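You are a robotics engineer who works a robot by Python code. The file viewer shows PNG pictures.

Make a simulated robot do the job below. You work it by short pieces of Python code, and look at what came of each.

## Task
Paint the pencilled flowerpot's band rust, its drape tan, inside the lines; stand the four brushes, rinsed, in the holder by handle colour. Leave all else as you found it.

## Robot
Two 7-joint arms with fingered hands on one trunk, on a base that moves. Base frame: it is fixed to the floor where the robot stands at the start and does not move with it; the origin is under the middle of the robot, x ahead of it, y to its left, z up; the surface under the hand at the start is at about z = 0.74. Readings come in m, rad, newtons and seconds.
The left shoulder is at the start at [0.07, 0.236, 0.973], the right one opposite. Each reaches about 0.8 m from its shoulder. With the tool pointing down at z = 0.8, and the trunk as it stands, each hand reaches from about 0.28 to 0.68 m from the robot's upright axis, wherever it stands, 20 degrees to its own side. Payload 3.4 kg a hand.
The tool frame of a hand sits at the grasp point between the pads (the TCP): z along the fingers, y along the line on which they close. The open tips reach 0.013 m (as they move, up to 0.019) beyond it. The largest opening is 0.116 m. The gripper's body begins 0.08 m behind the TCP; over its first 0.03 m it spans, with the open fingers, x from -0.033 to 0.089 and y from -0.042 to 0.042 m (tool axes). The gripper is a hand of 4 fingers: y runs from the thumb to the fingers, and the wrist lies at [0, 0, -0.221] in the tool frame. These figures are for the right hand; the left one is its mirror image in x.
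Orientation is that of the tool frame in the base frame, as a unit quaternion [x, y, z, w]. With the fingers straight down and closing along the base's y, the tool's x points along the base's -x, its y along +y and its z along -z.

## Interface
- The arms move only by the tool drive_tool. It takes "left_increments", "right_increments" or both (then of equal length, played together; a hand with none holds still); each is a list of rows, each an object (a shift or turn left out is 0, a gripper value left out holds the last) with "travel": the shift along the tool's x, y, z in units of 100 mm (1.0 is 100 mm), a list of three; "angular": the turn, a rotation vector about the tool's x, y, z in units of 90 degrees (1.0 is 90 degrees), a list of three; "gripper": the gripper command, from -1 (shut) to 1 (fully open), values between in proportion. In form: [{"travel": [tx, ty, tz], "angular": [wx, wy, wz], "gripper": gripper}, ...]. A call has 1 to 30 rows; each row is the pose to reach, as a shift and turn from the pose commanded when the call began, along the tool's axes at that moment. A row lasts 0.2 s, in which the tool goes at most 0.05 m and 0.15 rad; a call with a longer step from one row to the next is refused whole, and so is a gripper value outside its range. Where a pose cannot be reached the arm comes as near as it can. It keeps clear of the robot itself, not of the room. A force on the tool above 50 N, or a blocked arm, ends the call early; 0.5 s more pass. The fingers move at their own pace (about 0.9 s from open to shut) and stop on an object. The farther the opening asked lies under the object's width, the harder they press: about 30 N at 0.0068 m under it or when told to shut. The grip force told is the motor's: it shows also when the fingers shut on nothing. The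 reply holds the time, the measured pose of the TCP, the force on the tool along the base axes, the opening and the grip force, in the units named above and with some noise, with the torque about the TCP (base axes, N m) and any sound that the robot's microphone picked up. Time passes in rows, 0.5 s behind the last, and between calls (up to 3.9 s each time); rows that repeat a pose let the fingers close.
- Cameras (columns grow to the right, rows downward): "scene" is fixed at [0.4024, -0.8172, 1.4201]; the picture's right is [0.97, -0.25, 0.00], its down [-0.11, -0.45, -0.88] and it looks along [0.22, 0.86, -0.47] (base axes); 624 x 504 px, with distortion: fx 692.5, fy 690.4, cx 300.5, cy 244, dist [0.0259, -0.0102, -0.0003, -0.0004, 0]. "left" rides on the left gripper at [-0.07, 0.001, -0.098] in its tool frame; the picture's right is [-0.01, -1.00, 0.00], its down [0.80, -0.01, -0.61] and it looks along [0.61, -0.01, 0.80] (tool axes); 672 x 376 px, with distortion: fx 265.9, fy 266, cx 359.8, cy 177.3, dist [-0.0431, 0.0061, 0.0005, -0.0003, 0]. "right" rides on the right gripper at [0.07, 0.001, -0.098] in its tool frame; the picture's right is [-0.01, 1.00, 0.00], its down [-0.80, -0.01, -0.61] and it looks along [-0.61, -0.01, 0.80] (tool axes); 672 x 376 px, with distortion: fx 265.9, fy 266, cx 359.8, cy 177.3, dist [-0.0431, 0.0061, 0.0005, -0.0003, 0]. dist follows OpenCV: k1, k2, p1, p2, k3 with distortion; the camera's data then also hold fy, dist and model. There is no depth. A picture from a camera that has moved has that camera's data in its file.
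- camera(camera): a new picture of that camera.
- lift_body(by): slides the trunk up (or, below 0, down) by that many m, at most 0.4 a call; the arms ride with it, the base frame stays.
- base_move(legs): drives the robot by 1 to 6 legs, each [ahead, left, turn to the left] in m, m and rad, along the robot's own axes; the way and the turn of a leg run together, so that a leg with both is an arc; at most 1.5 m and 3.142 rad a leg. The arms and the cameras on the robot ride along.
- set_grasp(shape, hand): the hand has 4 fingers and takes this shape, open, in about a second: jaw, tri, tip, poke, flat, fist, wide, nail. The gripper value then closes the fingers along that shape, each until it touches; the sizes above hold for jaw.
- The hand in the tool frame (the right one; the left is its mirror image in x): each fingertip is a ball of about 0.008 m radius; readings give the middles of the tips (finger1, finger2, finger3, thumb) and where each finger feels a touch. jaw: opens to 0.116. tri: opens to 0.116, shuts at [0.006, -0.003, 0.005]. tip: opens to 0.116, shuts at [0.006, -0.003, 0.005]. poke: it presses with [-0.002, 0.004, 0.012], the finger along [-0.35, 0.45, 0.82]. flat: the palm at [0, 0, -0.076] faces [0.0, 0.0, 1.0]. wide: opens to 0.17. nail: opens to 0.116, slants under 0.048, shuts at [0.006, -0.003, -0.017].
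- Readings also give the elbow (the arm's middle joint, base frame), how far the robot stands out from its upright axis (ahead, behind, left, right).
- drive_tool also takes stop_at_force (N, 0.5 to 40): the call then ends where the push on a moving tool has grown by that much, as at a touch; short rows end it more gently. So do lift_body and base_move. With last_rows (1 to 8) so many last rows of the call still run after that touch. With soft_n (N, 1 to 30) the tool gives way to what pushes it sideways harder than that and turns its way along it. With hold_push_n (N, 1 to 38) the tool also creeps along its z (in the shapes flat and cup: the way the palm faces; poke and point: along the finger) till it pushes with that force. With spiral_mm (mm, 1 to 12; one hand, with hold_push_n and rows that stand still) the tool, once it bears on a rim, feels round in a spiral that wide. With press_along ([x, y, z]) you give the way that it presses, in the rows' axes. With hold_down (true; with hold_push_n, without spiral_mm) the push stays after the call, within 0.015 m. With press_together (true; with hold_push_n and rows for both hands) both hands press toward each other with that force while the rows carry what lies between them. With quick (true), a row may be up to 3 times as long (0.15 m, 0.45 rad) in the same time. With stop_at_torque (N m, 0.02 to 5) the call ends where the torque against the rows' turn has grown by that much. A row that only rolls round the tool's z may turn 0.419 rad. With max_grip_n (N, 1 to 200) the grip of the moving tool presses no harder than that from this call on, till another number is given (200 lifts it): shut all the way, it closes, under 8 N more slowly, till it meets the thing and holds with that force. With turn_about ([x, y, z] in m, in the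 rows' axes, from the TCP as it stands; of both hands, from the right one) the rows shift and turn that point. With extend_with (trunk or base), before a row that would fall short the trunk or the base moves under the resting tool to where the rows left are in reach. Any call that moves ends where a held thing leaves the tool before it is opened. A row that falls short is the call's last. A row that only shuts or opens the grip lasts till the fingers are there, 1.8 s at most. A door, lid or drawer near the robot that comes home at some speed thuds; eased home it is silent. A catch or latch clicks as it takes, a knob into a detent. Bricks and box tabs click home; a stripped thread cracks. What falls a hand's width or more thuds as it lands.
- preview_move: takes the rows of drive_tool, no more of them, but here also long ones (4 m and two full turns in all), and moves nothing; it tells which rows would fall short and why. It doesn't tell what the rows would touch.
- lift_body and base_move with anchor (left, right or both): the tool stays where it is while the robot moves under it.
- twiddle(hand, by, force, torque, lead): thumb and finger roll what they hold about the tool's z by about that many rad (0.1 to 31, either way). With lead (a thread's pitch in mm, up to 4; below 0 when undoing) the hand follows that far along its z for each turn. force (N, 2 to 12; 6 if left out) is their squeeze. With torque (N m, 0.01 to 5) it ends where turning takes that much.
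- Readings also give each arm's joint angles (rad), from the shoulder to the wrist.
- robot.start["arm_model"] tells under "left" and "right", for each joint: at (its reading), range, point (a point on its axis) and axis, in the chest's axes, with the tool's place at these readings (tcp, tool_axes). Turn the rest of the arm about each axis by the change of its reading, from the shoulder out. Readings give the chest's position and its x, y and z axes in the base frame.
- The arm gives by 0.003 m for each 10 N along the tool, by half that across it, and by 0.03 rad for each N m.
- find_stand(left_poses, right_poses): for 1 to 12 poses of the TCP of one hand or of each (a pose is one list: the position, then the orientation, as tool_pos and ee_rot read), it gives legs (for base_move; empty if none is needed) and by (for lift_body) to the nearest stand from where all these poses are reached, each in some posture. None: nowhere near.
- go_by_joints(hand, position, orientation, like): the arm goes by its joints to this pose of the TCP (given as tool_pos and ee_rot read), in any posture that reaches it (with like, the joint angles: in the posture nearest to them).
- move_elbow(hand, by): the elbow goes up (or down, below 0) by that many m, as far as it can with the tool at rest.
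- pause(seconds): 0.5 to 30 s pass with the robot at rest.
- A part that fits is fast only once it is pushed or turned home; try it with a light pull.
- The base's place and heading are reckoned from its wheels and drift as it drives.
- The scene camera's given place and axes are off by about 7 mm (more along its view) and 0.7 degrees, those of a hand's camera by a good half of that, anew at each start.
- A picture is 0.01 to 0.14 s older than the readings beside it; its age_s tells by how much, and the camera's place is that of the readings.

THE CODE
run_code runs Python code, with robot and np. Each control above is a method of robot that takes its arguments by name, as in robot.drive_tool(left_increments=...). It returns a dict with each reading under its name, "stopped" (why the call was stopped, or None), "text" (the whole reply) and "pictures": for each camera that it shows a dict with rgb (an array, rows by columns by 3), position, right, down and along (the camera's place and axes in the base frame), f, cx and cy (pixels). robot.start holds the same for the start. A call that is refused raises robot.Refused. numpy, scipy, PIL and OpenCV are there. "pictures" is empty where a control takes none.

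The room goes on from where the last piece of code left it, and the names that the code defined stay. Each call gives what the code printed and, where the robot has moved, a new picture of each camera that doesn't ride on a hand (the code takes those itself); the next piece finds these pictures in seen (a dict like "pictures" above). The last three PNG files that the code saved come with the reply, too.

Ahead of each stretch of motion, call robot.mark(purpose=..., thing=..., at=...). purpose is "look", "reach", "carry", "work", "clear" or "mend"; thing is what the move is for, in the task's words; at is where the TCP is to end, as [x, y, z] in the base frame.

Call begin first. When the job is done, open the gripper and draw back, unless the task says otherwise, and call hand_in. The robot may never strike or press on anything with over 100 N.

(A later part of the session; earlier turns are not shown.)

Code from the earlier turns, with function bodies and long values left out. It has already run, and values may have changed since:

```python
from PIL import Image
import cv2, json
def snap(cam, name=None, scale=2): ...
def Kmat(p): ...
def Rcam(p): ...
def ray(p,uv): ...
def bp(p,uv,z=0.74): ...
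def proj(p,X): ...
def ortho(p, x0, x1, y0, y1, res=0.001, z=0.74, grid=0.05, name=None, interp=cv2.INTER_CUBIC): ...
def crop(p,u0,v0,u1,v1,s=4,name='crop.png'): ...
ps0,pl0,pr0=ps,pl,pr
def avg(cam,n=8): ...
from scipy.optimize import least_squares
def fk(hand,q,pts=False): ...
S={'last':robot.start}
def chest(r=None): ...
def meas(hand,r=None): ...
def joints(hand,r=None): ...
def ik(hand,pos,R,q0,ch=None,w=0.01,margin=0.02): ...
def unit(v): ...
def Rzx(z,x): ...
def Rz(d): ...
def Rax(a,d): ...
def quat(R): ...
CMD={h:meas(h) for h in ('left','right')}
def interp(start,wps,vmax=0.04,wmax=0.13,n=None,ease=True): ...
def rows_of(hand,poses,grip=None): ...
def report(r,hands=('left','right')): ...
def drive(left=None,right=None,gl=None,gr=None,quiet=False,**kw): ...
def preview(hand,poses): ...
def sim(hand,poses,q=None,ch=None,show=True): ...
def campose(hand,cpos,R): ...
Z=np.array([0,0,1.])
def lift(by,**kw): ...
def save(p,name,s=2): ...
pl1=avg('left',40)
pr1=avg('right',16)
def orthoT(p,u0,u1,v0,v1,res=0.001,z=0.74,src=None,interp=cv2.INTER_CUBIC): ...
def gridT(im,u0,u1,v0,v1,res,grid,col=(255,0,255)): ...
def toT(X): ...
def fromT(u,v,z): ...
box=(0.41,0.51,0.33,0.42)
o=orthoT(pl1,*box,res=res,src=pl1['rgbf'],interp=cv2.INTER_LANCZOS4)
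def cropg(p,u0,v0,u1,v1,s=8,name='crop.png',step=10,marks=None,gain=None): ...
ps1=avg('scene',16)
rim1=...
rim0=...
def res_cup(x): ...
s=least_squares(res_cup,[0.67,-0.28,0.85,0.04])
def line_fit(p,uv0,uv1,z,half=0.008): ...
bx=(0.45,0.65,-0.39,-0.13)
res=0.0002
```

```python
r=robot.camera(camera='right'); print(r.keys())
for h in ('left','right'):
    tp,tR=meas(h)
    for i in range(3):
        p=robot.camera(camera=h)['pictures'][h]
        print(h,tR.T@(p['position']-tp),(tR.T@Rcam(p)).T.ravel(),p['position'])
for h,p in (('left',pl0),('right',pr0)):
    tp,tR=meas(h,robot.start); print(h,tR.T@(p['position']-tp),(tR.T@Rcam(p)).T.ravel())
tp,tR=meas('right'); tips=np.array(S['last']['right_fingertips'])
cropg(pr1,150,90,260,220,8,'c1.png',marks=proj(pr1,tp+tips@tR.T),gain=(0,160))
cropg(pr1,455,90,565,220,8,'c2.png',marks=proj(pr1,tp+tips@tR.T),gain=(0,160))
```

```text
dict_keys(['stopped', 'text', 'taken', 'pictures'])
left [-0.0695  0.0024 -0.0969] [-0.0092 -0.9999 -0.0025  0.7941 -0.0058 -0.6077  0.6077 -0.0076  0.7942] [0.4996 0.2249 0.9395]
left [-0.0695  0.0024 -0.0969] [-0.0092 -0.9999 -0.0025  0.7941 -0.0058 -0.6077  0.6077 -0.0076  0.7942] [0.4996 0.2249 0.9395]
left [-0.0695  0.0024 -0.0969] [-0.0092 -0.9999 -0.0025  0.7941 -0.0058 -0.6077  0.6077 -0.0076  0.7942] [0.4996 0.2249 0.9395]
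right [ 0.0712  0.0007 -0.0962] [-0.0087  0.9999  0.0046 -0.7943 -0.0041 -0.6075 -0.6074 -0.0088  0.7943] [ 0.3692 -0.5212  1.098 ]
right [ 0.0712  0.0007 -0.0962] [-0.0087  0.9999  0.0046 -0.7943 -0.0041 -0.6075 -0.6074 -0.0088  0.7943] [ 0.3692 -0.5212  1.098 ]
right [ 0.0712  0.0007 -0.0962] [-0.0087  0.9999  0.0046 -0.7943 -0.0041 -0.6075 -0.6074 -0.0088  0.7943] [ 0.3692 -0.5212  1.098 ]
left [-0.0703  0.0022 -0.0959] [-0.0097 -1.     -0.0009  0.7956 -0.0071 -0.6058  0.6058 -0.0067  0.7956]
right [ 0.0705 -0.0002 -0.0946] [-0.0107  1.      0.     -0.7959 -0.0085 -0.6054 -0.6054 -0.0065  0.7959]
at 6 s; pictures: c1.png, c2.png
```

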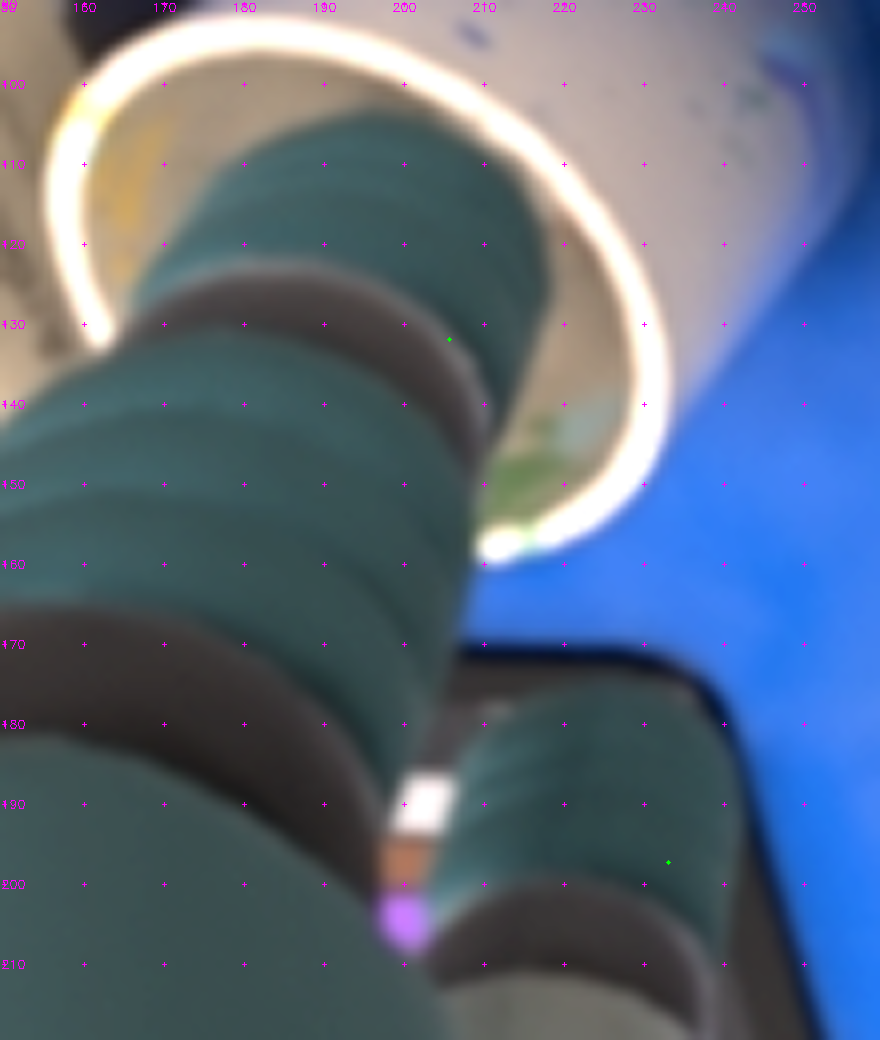

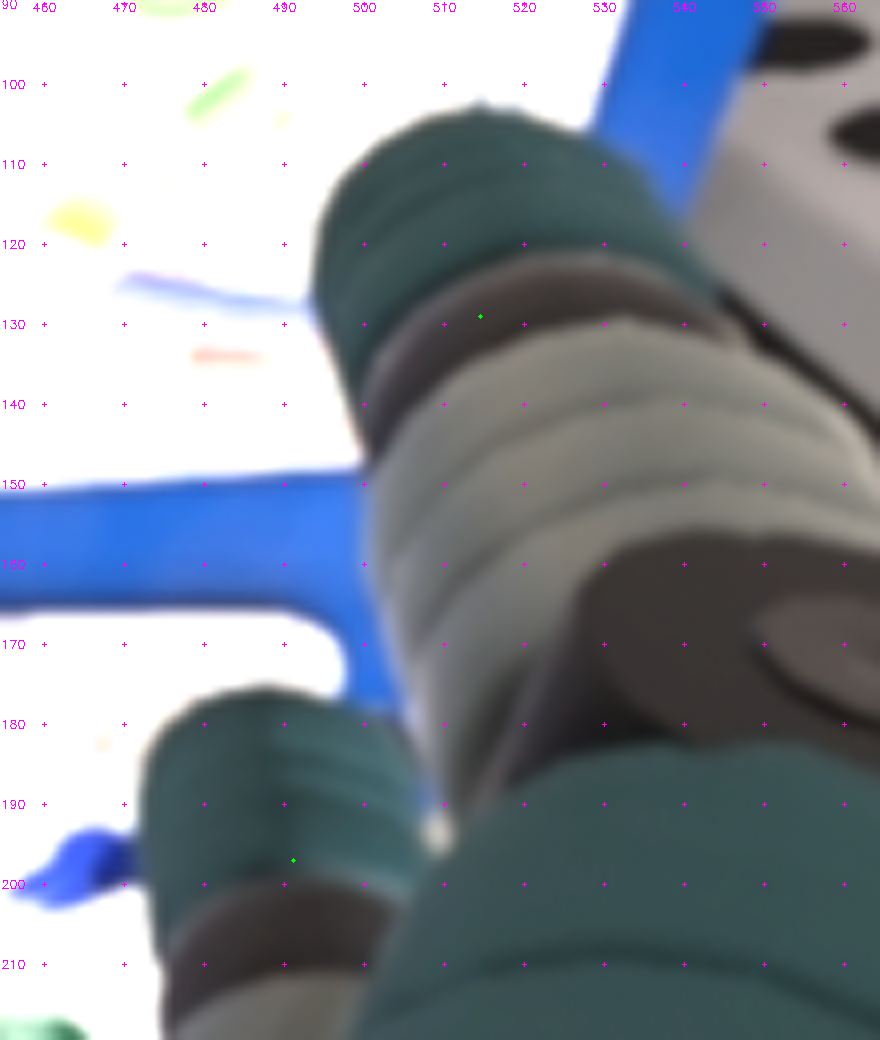

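```python
LOG=[]
def shot(cam,n=8,tag=''):
    p=avg(cam,n); p['tag']=tag; p['cam']=cam; p['read']=S['last']; p['cmd']={h:(CMD[h][0].copy(),CMD[h][1].copy()) for h in CMD}; LOG.append(p); return p
for p,c,rd in((pl0,'left',robot.start),(pr0,'right',robot.start),(pl1,'left',S['last']),(pr1,'right',S['last'])): p['cam']=c; p['read']=rd
def gval(w): return w/0.116*2-1
tipR=fromT(0.557,-0.156,0.744); endR=fromT(0.549,-0.355,0.744)
hd=unit(endR-tipR); Rg=Rzx(-Z,hd); gp=tipR+hd*0.108
PIN=np.array([0.006,-0.003,0])
hov=gp-Rg@PIN; hov[2]=0.785
print(hov)
path=interp(CMD['right'],[(hov,Rg)])
print(preview('right',path))
robot.mark(purpose='reach',thing='red brush',at=[hov[0],hov[1],0.735])
r=robot.set_grasp(shape='nail',hand='right'); S['last']=r
print(r['right_fingertips'],r['right_gripper_width'])
r=drive(right=path,gr=list(np.linspace(0.7,gval(0.020),len(path)-2))+[gval(0.020)]*2)
print(r['right_fingertips'],r['right_gripper_width'])
pr2=shot('right',8,'hover red'); save(pr2,'right.png')
```

```text
[ 0.4699 -0.3848  0.785 ]
every row is in reach
right fingertips at the last pose, as now bent (base frame): [[0.402, -0.384, 0.781], [0.413, -0.348, 0.781], [0.539, -0.385, 0.781], [0.528, -0.422, 0.781]]
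[[0.0195, 0.0654, 0.0046], [-0.0188, 0.0664, 0.0045], [-0.0186, -0.0657, 0.0047], [0.019, -0.0664, 0.0046]] 0.1157
t 9.0 stopped None
  right [ 0.4692 -0.3828  0.7869] dp mm [-0.7  2.   1.9] drot [0.002 0.001 0.001] F [-0.2, -0.3, -0.5] w 0.0185 gf 0.1 q [1.365, 1.23, -1.569, 1.662, 1.484, -1.384, -2.416]
[[0.0183, 0.0147, -0.0203], [-0.0191, 0.0141, -0.0191], [-0.019, -0.0155, -0.0204], [0.0189, -0.0148, -0.0184]] 0.0185
at 9 s; pictures: scene, right.png
```

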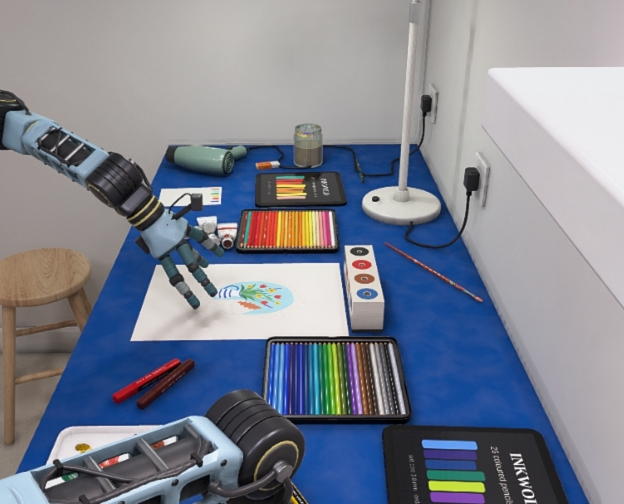

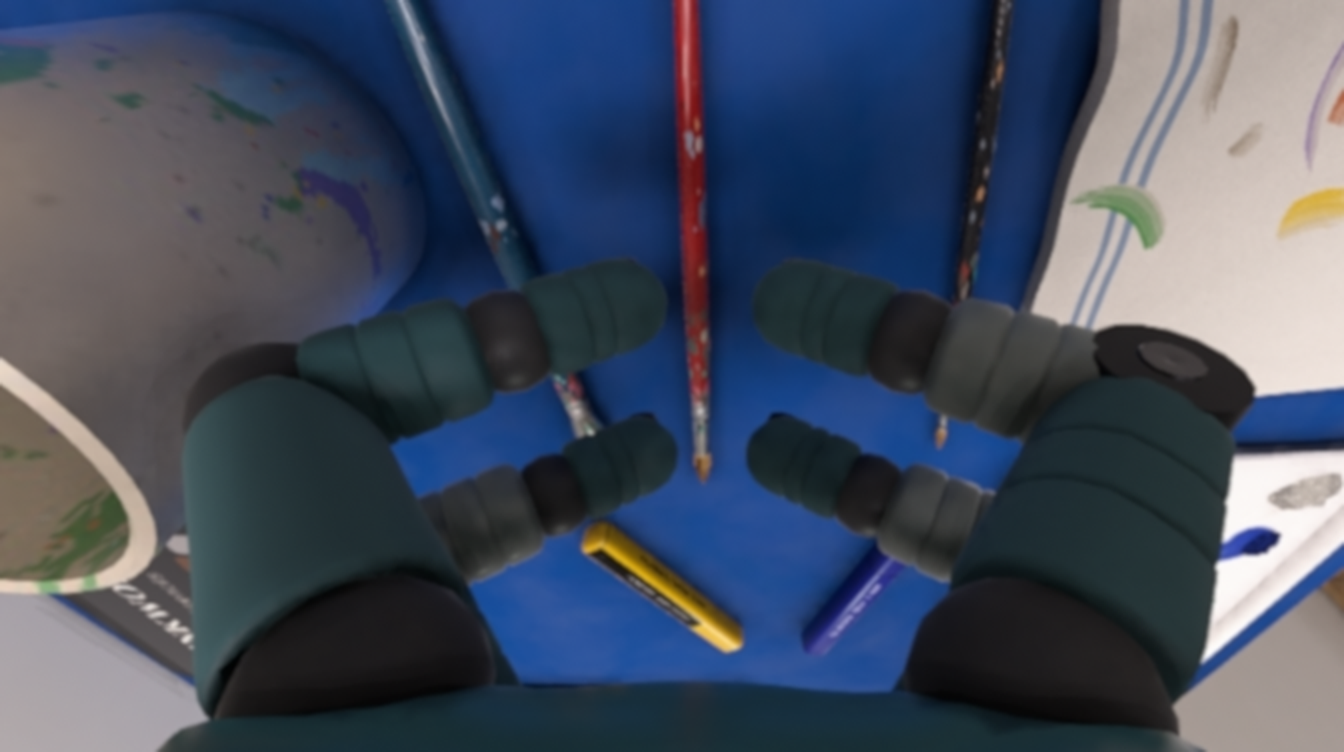

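```python
tp,tR=meas('right'); print(tR.T@(pr2['position']-tp),(tR.T@Rcam(pr2)).T.ravel())
print('fk',chest()[0]+chest()[1]@fk('right',joints('right'))[0],tp,CMD['right'][0])
bx=(0.36,0.70,-0.34,0.02); res=0.0003
for i,p in enumerate((pr0,pr1,pr2)):
    Image.fromarray(gridT(orthoT(p,*bx,res=res,z=0.746),*bx,res,0.02)).save(f'c{i+1}.png')
```

```text
[ 0.0711  0.     -0.0974] [-0.0075  0.9999  0.0003 -0.7953 -0.0059 -0.6062 -0.6061 -0.0048  0.7954]
fk [ 0.4685 -0.3842  0.7883] [ 0.4692 -0.3828  0.7869] [ 0.4699 -0.3848  0.785 ]
at 9 s; pictures: c1.png, c2.png, c3.png
```

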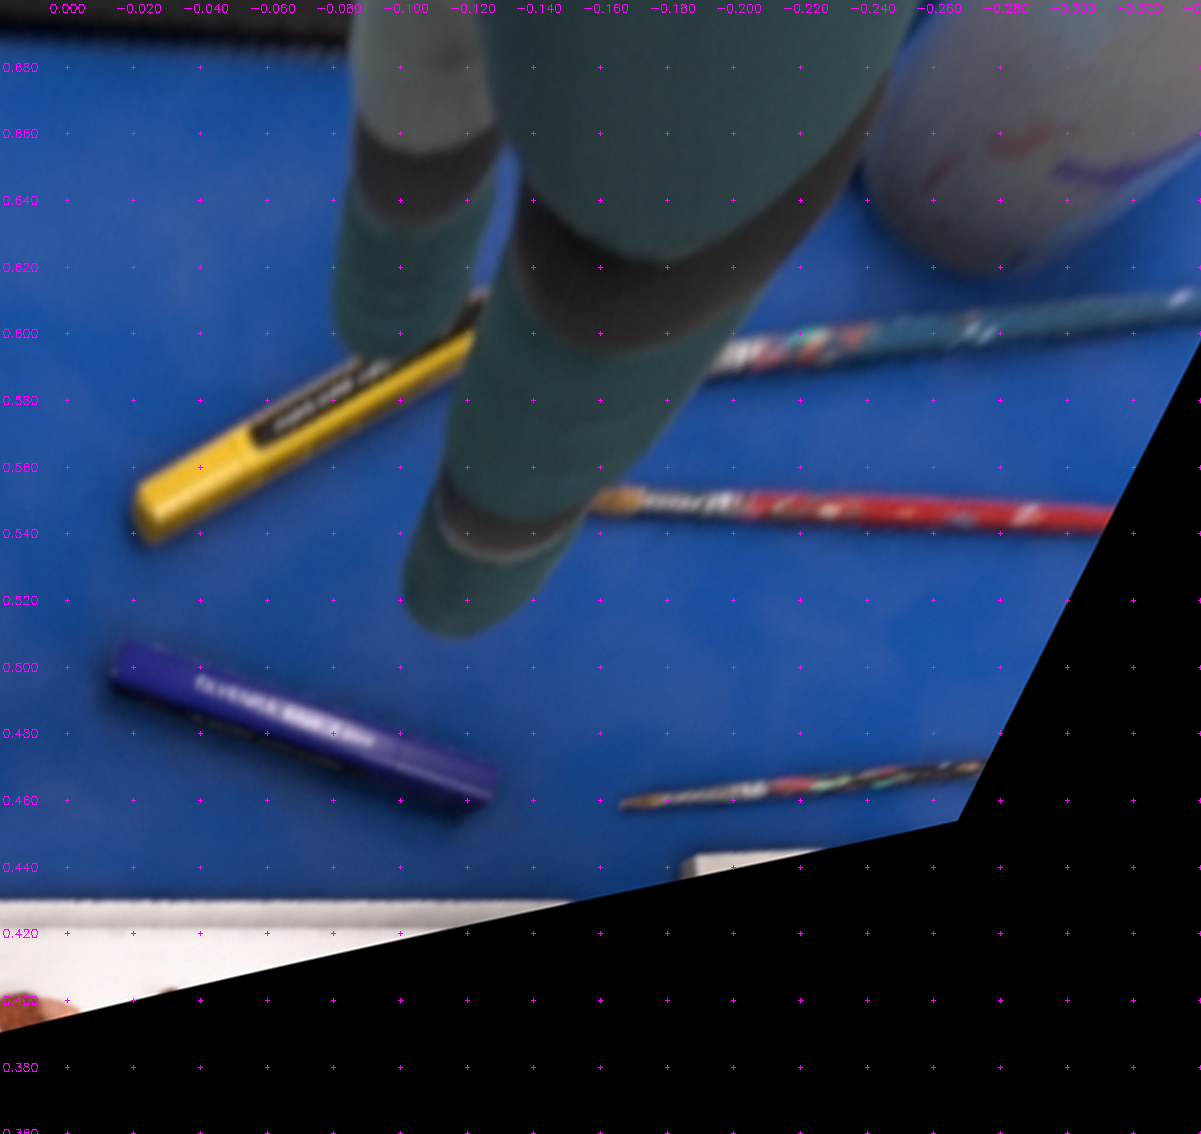

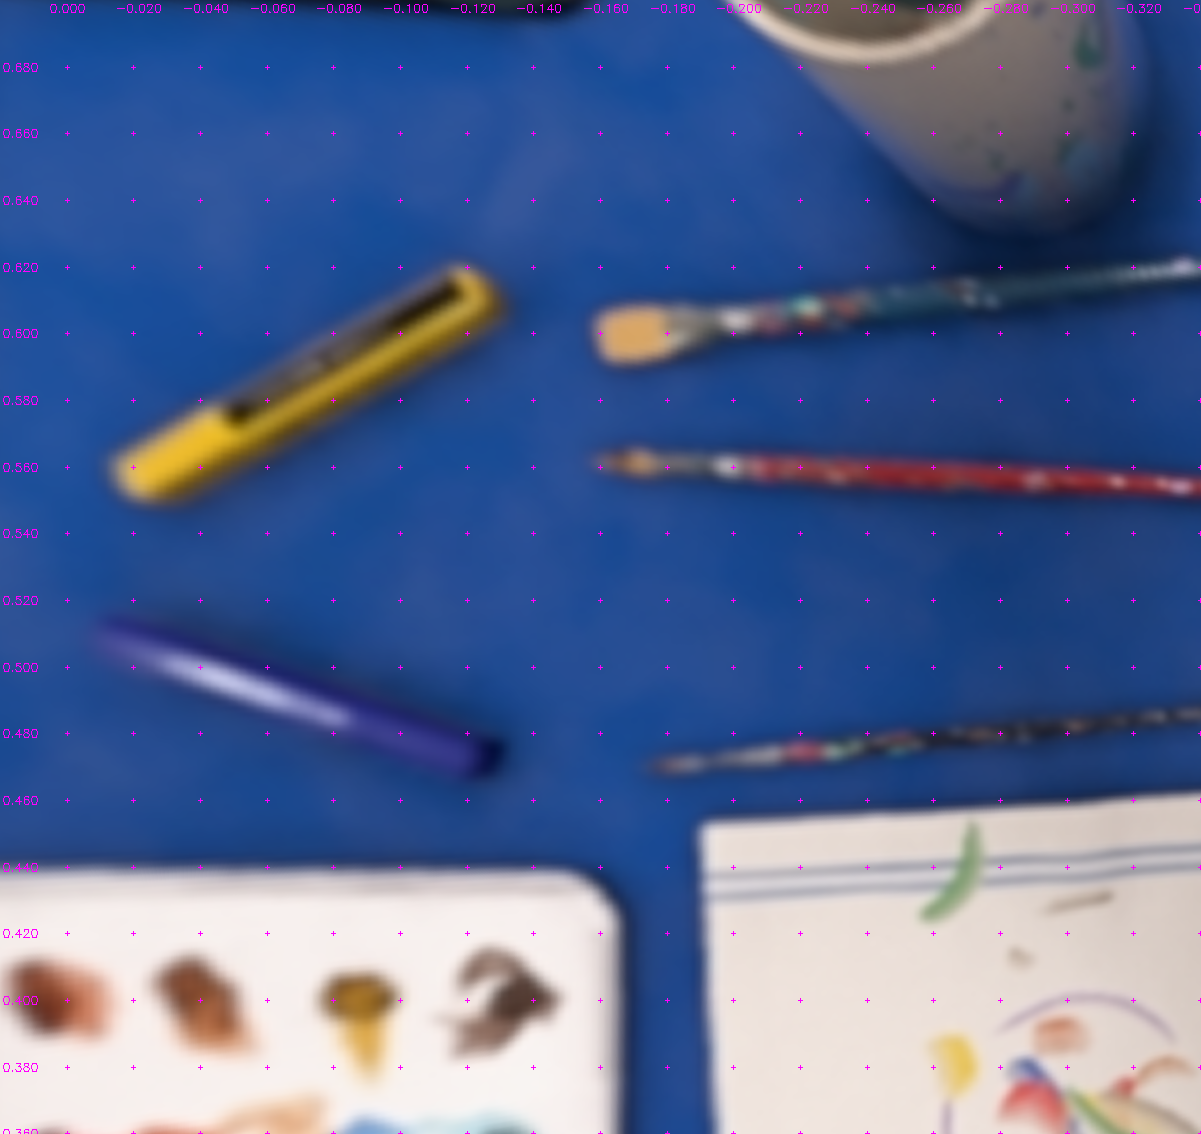

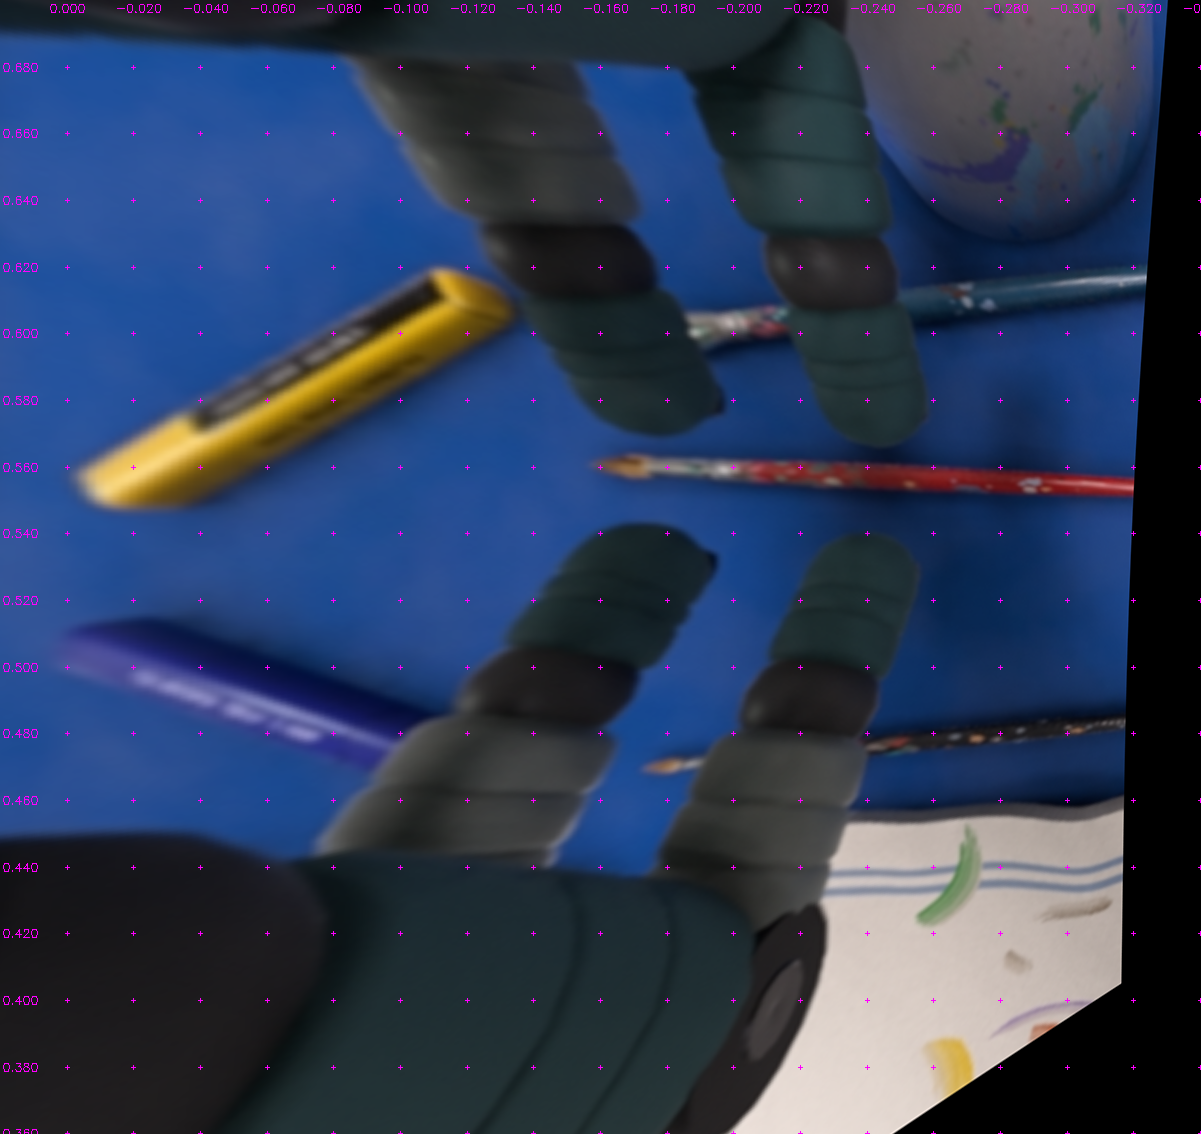

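```python
p0,R0=CMD['right']
tgt=p0+R0[:,1]*(-0.003); tgt[2]=0.737
r=drive(right=interp(CMD['right'],[(tgt,R0)],vmax=0.016))
print(r['right_fingertips'],r['right_moment'])
pr3=shot('right',8,'low red'); save(pr3,'right.png')
```

```text
t 10.6 stopped None
  right [ 0.4734 -0.3839  0.7367] dp mm [ 0.7  1.8 -0.3] drot [ 0.003 -0.     0.004] F [-0.2, 0.0, 0.3] w 0.0199 gf 0.1 q [1.271, 1.175, -1.595, 1.578, 1.449, -1.267, -2.435]
[[0.0188, 0.0179, -0.0169], [-0.0183, 0.0184, -0.017], [-0.0184, -0.018, -0.0172], [0.0191, -0.0173, -0.0189]] [0.0, 0.01, -0.01]
at 11 s; pictures: scene, right.png
```

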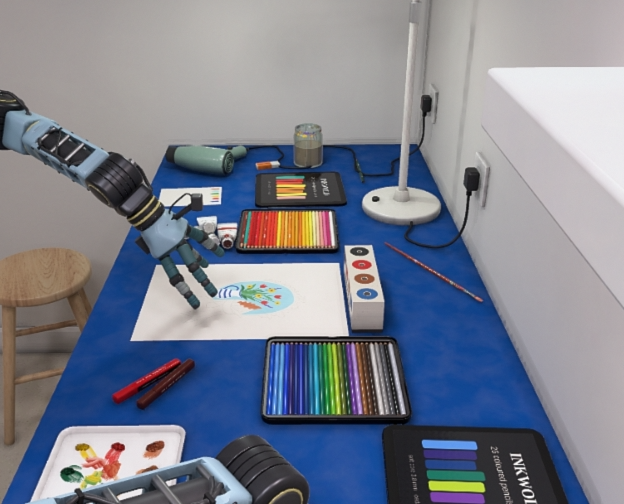

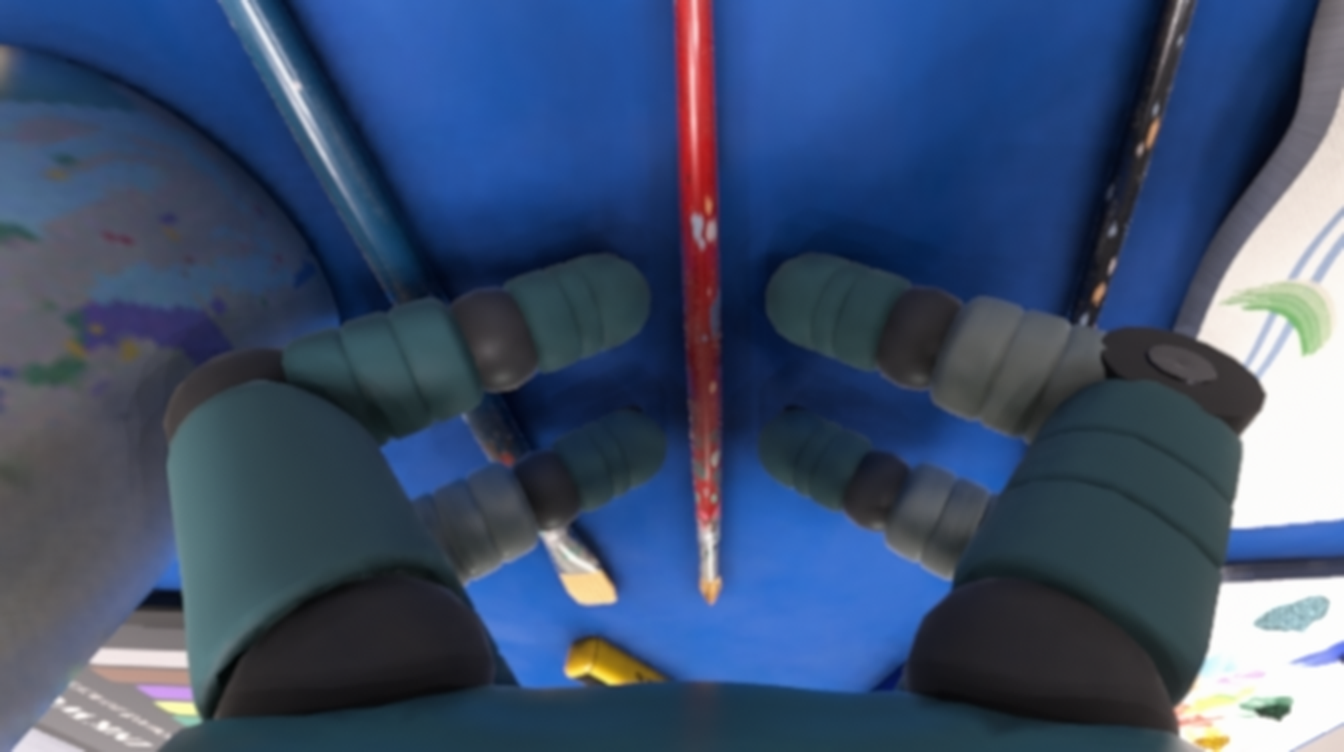

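```python
def hold(hand,n=1): return [CMD[hand]]*n
p0,R0=CMD['right']
r=drive(right=hold('right',6),hold_push_n=3)
print(r['text'])
r=drive(right=hold('right',4),gr=-1,hold_push_n=3,max_grip_n=5)
print(r['text'])
pr4=shot('right',8,'shut red'); save(pr4,'right.png')
```

```text
t 12.1 stopped None
  right [ 0.4732 -0.3857  0.7313] dp mm [ 0.5 -0.  -5.7] drot [ 0.001 -0.002  0.004] F [0.6, 0.3, 0.3] w 0.0199 gf 0.0 q [1.26, 1.169, -1.599, 1.571, 1.445, -1.253, -2.435]
time: 12.1
left_tool_pos: [0.5028, 0.2224, 0.8202]
left_ee_rot: [0.115, 0.94, -0.037, 0.319]
left_ft_force: [1.0, -0.9, 0.2]
left_mean force: [-0.08, -0.12, -0.1]
left_moment: [0.02, 0.01, -0.01]
left_gripper_width: 0.1158
left_grasp_force: 0.0
left_shape: jaw
left_fingertips: [[-0.0192, 0.0664, 0.0053], [0.0188, 0.0659, 0.0051], [0.019, -0.0662, 0.0055], [-0.019, -0.0661, 0.006]]
left_joint angles: [1.061, 1.237, -1.354, 2.197, 0.782, -0.99, 2.464]
left_elbow: [0.1722, 0.4837, 1.0414]
right_tool_pos: [0.4732, -0.3857, 0.7313]
right_ee_rot: [-0.6, 0.8, 0.0, 0.001]
right_ft_force: [0.6, 0.3, 0.3]
right_mean force: [0.15, -0.07, -0.22]
right_moment: [0.04, 0.02, -0.02]
right_gripper_width: 0.0199
right_grasp_force: 0.0
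right_shape: nail
right_fingertips: [[0.0188, 0.0179, -0.0169], [-0.0183, 0.0184, -0.017], [-0.0184, -0.018, -0.0172], [0.0191, -0.0173, -0.0189]]
right_touch: [[0.0203, 0.0157, -0.0081], -, -, -]
right_joint angles: [1.26, 1.169, -1.599, 1.571, 1.445, -1.253, -2.435]
right_elbow: [0.1949, -0.4797, 1.0515]
right joints allow a turn about the tool's z of: [5.411, -0.524]
trunk travel left (down, up): [-0.6, 0.34]
robot x, y, heading: [-0.002, -0.0006, -0.002]
stands out: [0.55, 0.263, 0.552, 0.538]
chest position: [0.0031, -0.0006, 1.0924]
chest axes: [[1.0, 0.0, -0.0024], [0.0, 1.0, 0.0003], [0.0024, -0.0003, 1.0]]
t 14.7 stopped None
  right [ 0.4732 -0.3854  0.7308] dp mm [ 0.   0.3 -0.5] drot [-0.002 -0.001 -0.003] F [-1.0, 0.1, 2.1] w 0.0017 gf 4.6 q [1.257, 1.168, -1.597, 1.567, 1.443, -1.253, -2.435]
time: 14.7
left_tool_pos: [0.5027, 0.2226, 0.8202]
left_ee_rot: [0.115, 0.94, -0.038, 0.318]
left_ft_force: [0.3, -0.1, -0.3]
left_mean force: [-0.03, -0.18, 0.02]
left_moment: [0.02, 0.02, 0.01]
left_gripper_width: 0.1158
left_grasp_force: 0.1
left_shape: jaw
left_fingertips: [[-0.0192, 0.0664, 0.0053], [0.0188, 0.0659, 0.0051], [0.019, -0.0662, 0.0055], [-0.019, -0.0661, 0.006]]
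left_joint angles: [1.061, 1.237, -1.354, 2.196, 0.782, -0.988, 2.464]
left_elbow: [0.1722, 0.4837, 1.0414]
right_tool_pos: [0.4732, -0.3854, 0.7308]
right_ee_rot: [-0.599, 0.801, -0.001, 0.001]
right_ft_force: [-1.0, 0.1, 2.1]
right_mean force: [0.12, -0.17, 3.11]
right_moment: [-0.02, 0.02, 0.01]
right_gripper_width: 0.0017
right_grasp_force: 4.6
right_shape: nail
right_fingertips: [[0.0198, 0.0087, -0.0184], [-0.0184, 0.0075, -0.0179], [-0.0192, -0.0079, -0.0184], [0.0192, -0.008, -0.0172]]
right_touch: [[0.0181, 0.0025, -0.0152], [-0.0193, 0.0026, -0.015], [-0.0186, -0.0031, -0.0155], [0.0186, -0.0023, -0.0143]]
right_joint angles: [1.257, 1.168, -1.597, 1.567, 1.443, -1.253, -2.435]
right_elbow: [0.197, -0.4766, 1.049]
right joints allow a turn about the tool's z of: [5.411, -0.524]
trunk travel left (down, up): [-0.6, 0.34]
robot x, y, heading: [-0.002, -0.0006, -0.002]
stands out: [0.547, 0.263, 0.552, 0.537]
chest position: [0.0027, -0.0004, 1.0924]
chest axes: [[1.0, 0.0, -0.002], [0.0, 1.0, 0.0], [0.002, 0.0, 1.0]]
at 15 s; pictures: scene, right.png
```

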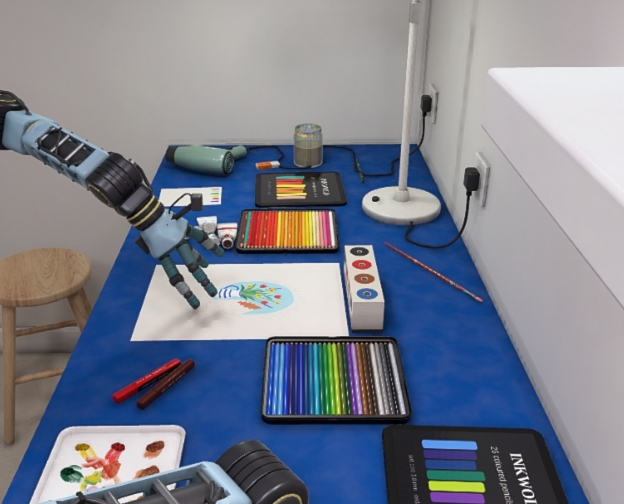

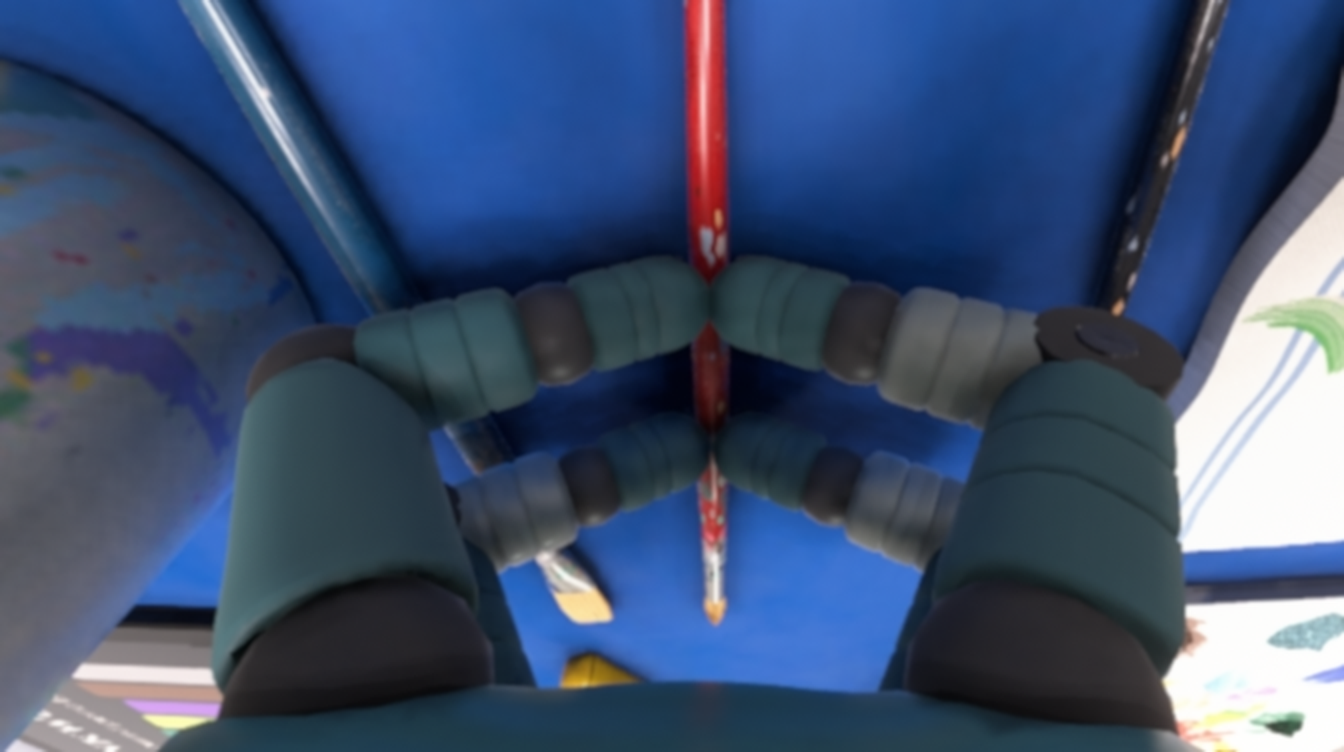

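```python
robot.mark(purpose='carry',thing='red brush to the rust paint',at=[0.40,-0.08,0.86])
p0,R0=CMD['right']
r=drive(right=[(p0+Z*d,R0) for d in (0.008,0.016,0.024,0.032,0.045,0.06)])
print(r['right_fingertips'],r.get('right_touch'))
pr5=shot('right',8,'lift red'); save(pr5,'right.png')
```

```text
t 16.3 stopped stopped in row 6 (right hand): the held thing left the tool; the commanded pose is now the measured one
  right [ 0.472  -0.3839  0.7617] dp mm [ -1.2   1.5 -29.1] drot [0.003 0.002 0.003] F [0.4, -0.3, 0.0] w 0.0001 gf 5.1 q [1.293, 1.204, -1.555, 1.618, 1.457, -1.33, -2.428]
[[0.0186, 0.0056, -0.0189], [-0.0187, 0.0071, -0.0176], [-0.0182, -0.0068, -0.0178], [0.0187, -0.0056, -0.0188]] [None, [-0.0214, 0.0035, -0.0111], [-0.0221, -0.0032, -0.0114], None]
at 16 s; pictures: scene, right.png
```

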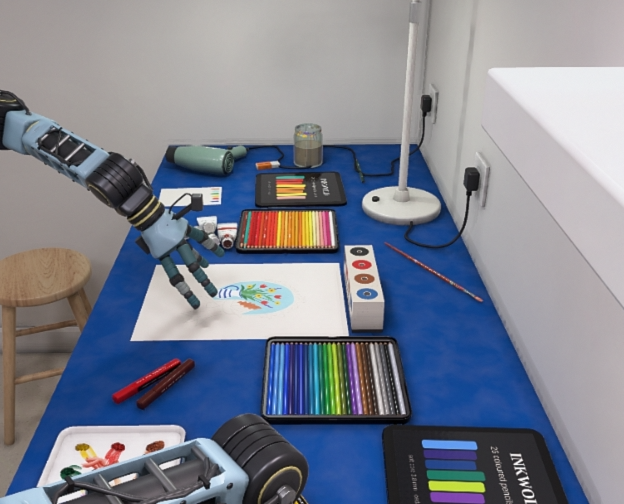

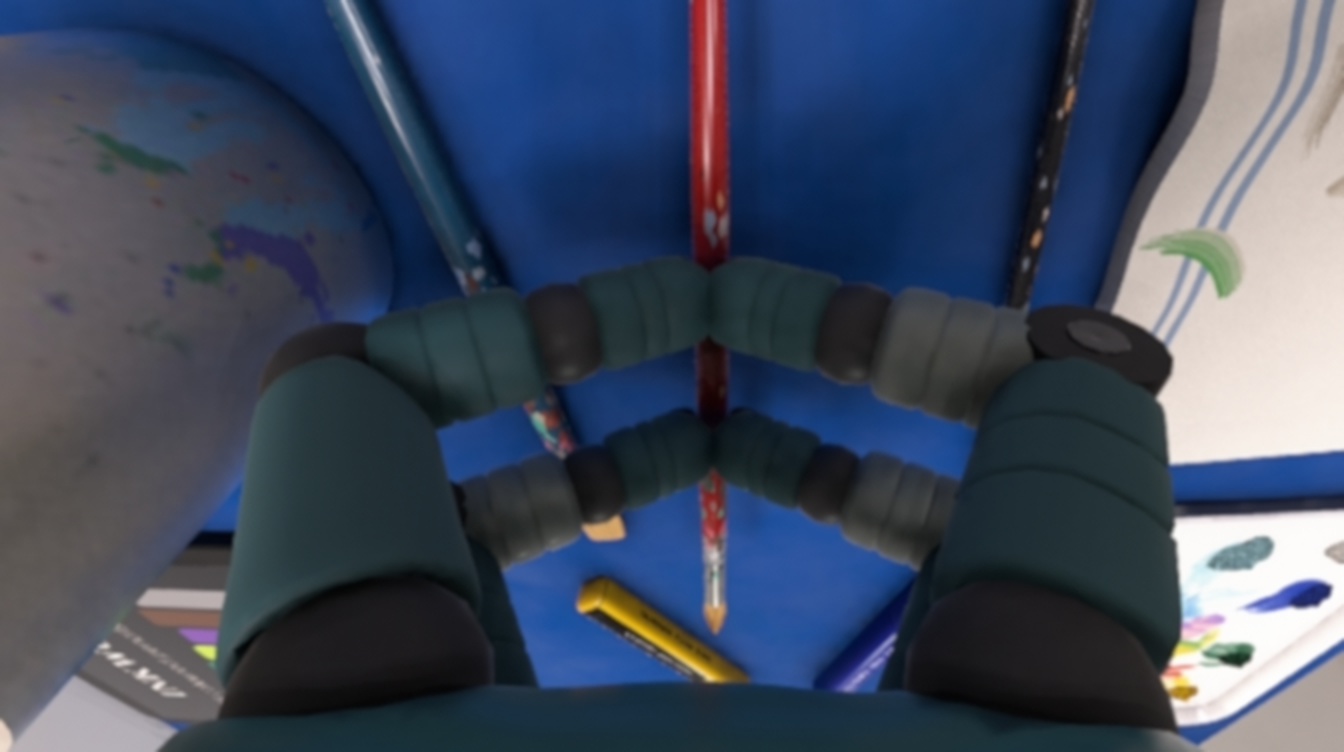

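```python
print(S['last']['text'])
ims=[]
for p in (pr3,pr4,pr5):
    ims.append(cropg(p,305,110,410,260,4,'tmp.png',gain=(0,130),step=0))
Image.fromarray(np.hstack(ims)).save('c1.png')
cropg(pr2,290,190,420,260,9,'c2.png',gain=(0,130))
cropg(pl1,170,90,260,200,8,'c3.png')
```

```text
time: 16.3
left_tool_pos: [0.503, 0.2223, 0.8201]
left_ee_rot: [0.115, 0.94, -0.037, 0.319]
left_ft_force: [0.3, 0.2, -0.7]
left_moment: [0.02, 0.02, -0.01]
left_gripper_width: 0.1158
left_grasp_force: 0.1
left_shape: jaw
left_fingertips: [[-0.0192, 0.0664, 0.0053], [0.0188, 0.0659, 0.0051], [0.019, -0.0662, 0.0055], [-0.019, -0.0661, 0.006]]
left_joint angles: [1.063, 1.237, -1.354, 2.197, 0.784, -0.99, 2.464]
left_elbow: [0.1722, 0.4837, 1.0414]
right_tool_pos: [0.472, -0.3839, 0.7617]
right_ee_rot: [-0.6, 0.8, 0.001, 0.001]
right_ft_force: [0.4, -0.3, 0.0]
right_moment: [-0.01, 0.04, 0.04]
right_gripper_width: 0.0001
right_grasp_force: 5.1
right_shape: nail
right_fingertips: [[0.0186, 0.0056, -0.0189], [-0.0187, 0.0071, -0.0176], [-0.0182, -0.0068, -0.0178], [0.0187, -0.0056, -0.0188]]
right_touch: [-, [-0.0214, 0.0035, -0.0111], [-0.0221, -0.0032, -0.0114], -]
right_joint angles: [1.293, 1.204, -1.555, 1.618, 1.457, -1.33, -2.428]
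right_elbow: [0.1899, -0.4813, 1.0594]
right joints allow a turn about the tool's z of: [5.411, -0.524]
trunk travel left (down, up): [-0.6, 0.34]
robot x, y, heading: [-0.002, -0.0006, -0.002]
stands out: [0.548, 0.263, 0.552, 0.542]
chest position: [0.0033, -0.0007, 1.0924]
chest axes: [[1.0, 0.0, -0.0026], [0.0, 1.0, 0.0004], [0.0026, -0.0004, 1.0]]
stopped in row 6 (right hand): the held thing left the tool; the commanded pose is now the measured one
at 16 s; pictures: c1.png, c2.png, c3.png
```

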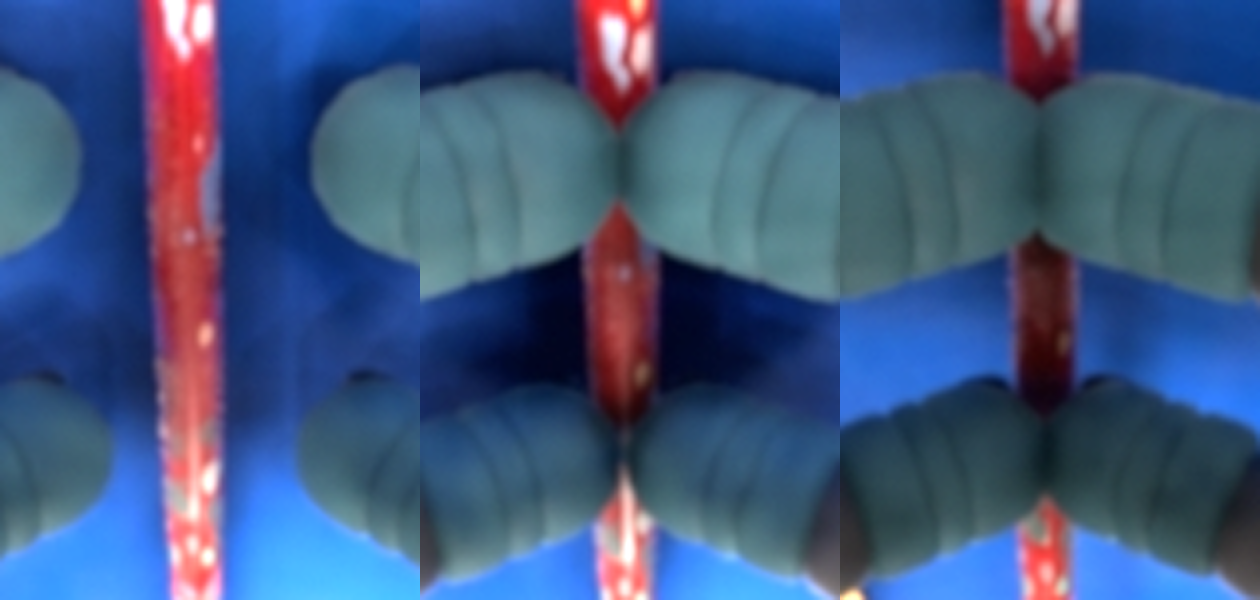

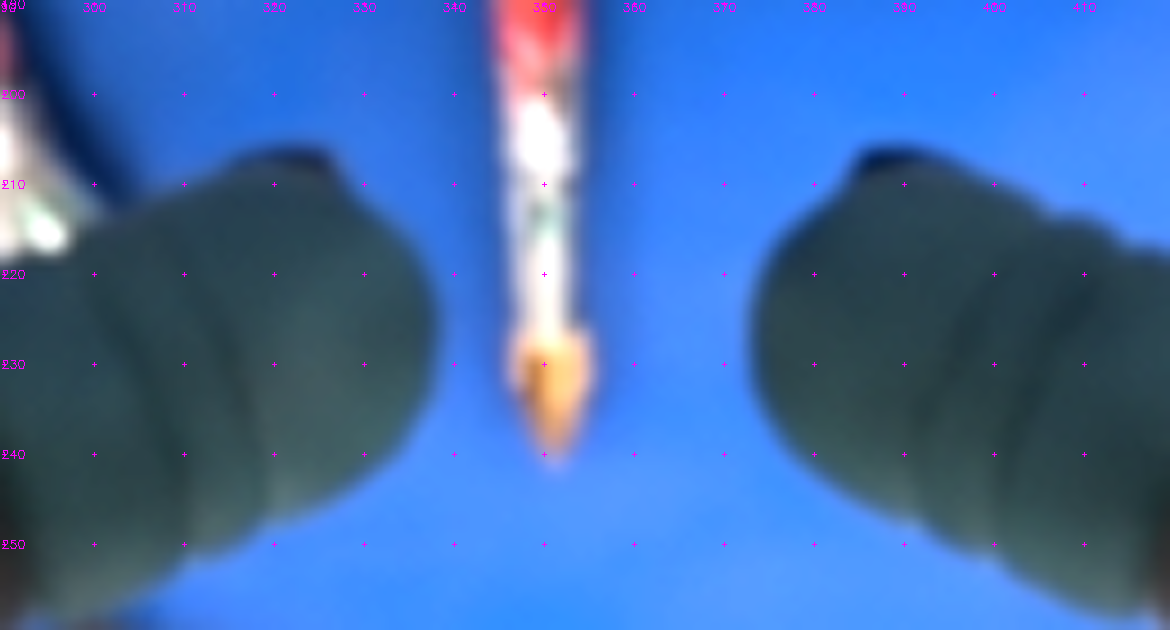

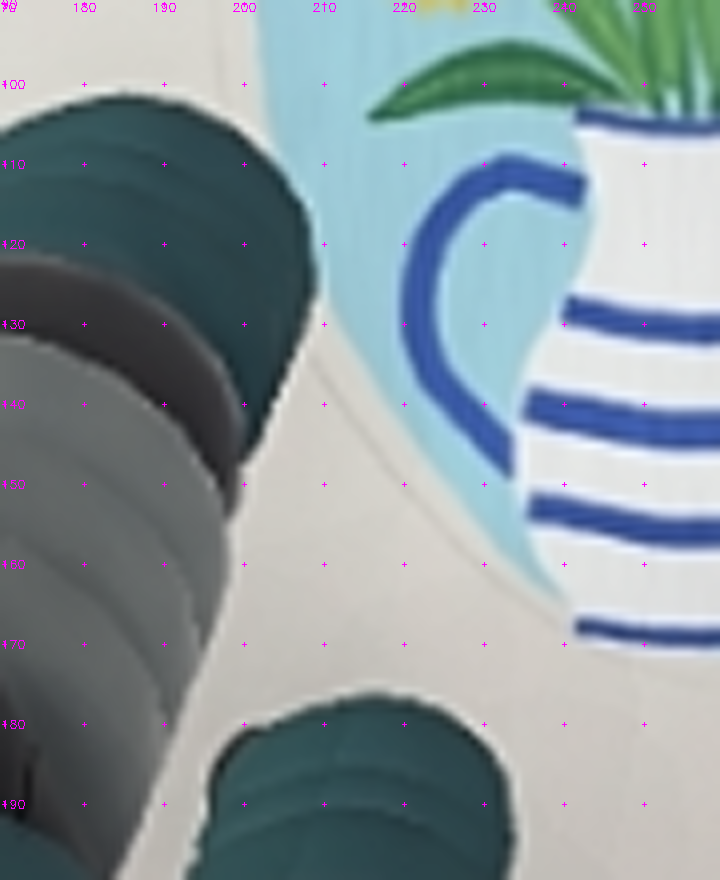

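```python
pl2=shot('left',60,'drawing')
box=(0.41,0.49,0.36,0.42); res=0.0001
ims=[]
f=pl2['rgbf']
for w in ((0,0,1),(0,1,0),(0.299,0.587,0.114)):
    g=(f@np.array(w,np.float32)).astype(np.float32)
    o=orthoT(pl2,*box,res=res*1.4,src=g,interp=cv2.INTER_LANCZOS4)
    ref=cv2.GaussianBlur(o[:,200:230].mean(1,keepdims=True),(0,0),25)
    ims.append(gridT(np.clip((o/ref-0.85)/0.22*255,0,255).astype(np.uint8),*box,res*1.4,0.01))
Image.fromarray(np.hstack(ims)).save('c1.png')
Y=(f@np.array((0.299,0.587,0.114),np.float32))
np.set_printoptions(linewidth=200)
for v in (100,105,118,122,130,135,140,145,150,155,160,164):
    print(v,np.round(Y[v,281:294]).astype(int), toT(bp(pl2,(287,v)))[:2])
```

```text
100 [195 193 195 196 193 194 195 195 200 216 220 218 219] [0.4871 0.3956]
105 [194 192 194 196 194 195 195 205 218 219 218 218 218] [0.4833 0.3956]
118 [193 193 191 193 197 208 205 207 219 218 218 215 202] [0.4734 0.3954]
122 [194 193 192 193 199 214 207 204 220 218 218 218 217] [0.4704 0.3953]
130 [191 194 199 193 200 219 205 196 219 218 218 217 218] [0.4644 0.3952]
135 [191 192 195 194 196 214 211 204 206 199 207 215 217] [0.4606 0.3952]
140 [199 190 193 194 196 207 207 206 221 218 218 217 197] [0.4568 0.3951]
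145 [201 191 194 192 194 201 206 212 217 217 216 216 211] [0.4531 0.3951]
150 [193 191 191 190 193 196 207 217 215 215 214 214 215] [0.4493 0.395 ]
155 [191 190 189 189 189 192 204 213 212 212 212 212 211] [0.4455 0.395 ]
160 [188 189 188 187 186 194 209 211 209 208 209 210 209] [0.4418 0.3949]
164 [185 185 185 184 184 194 206 207 206 206 206 206 206] [0.4388 0.3949]
at 16 s; pictures: c1.png
```

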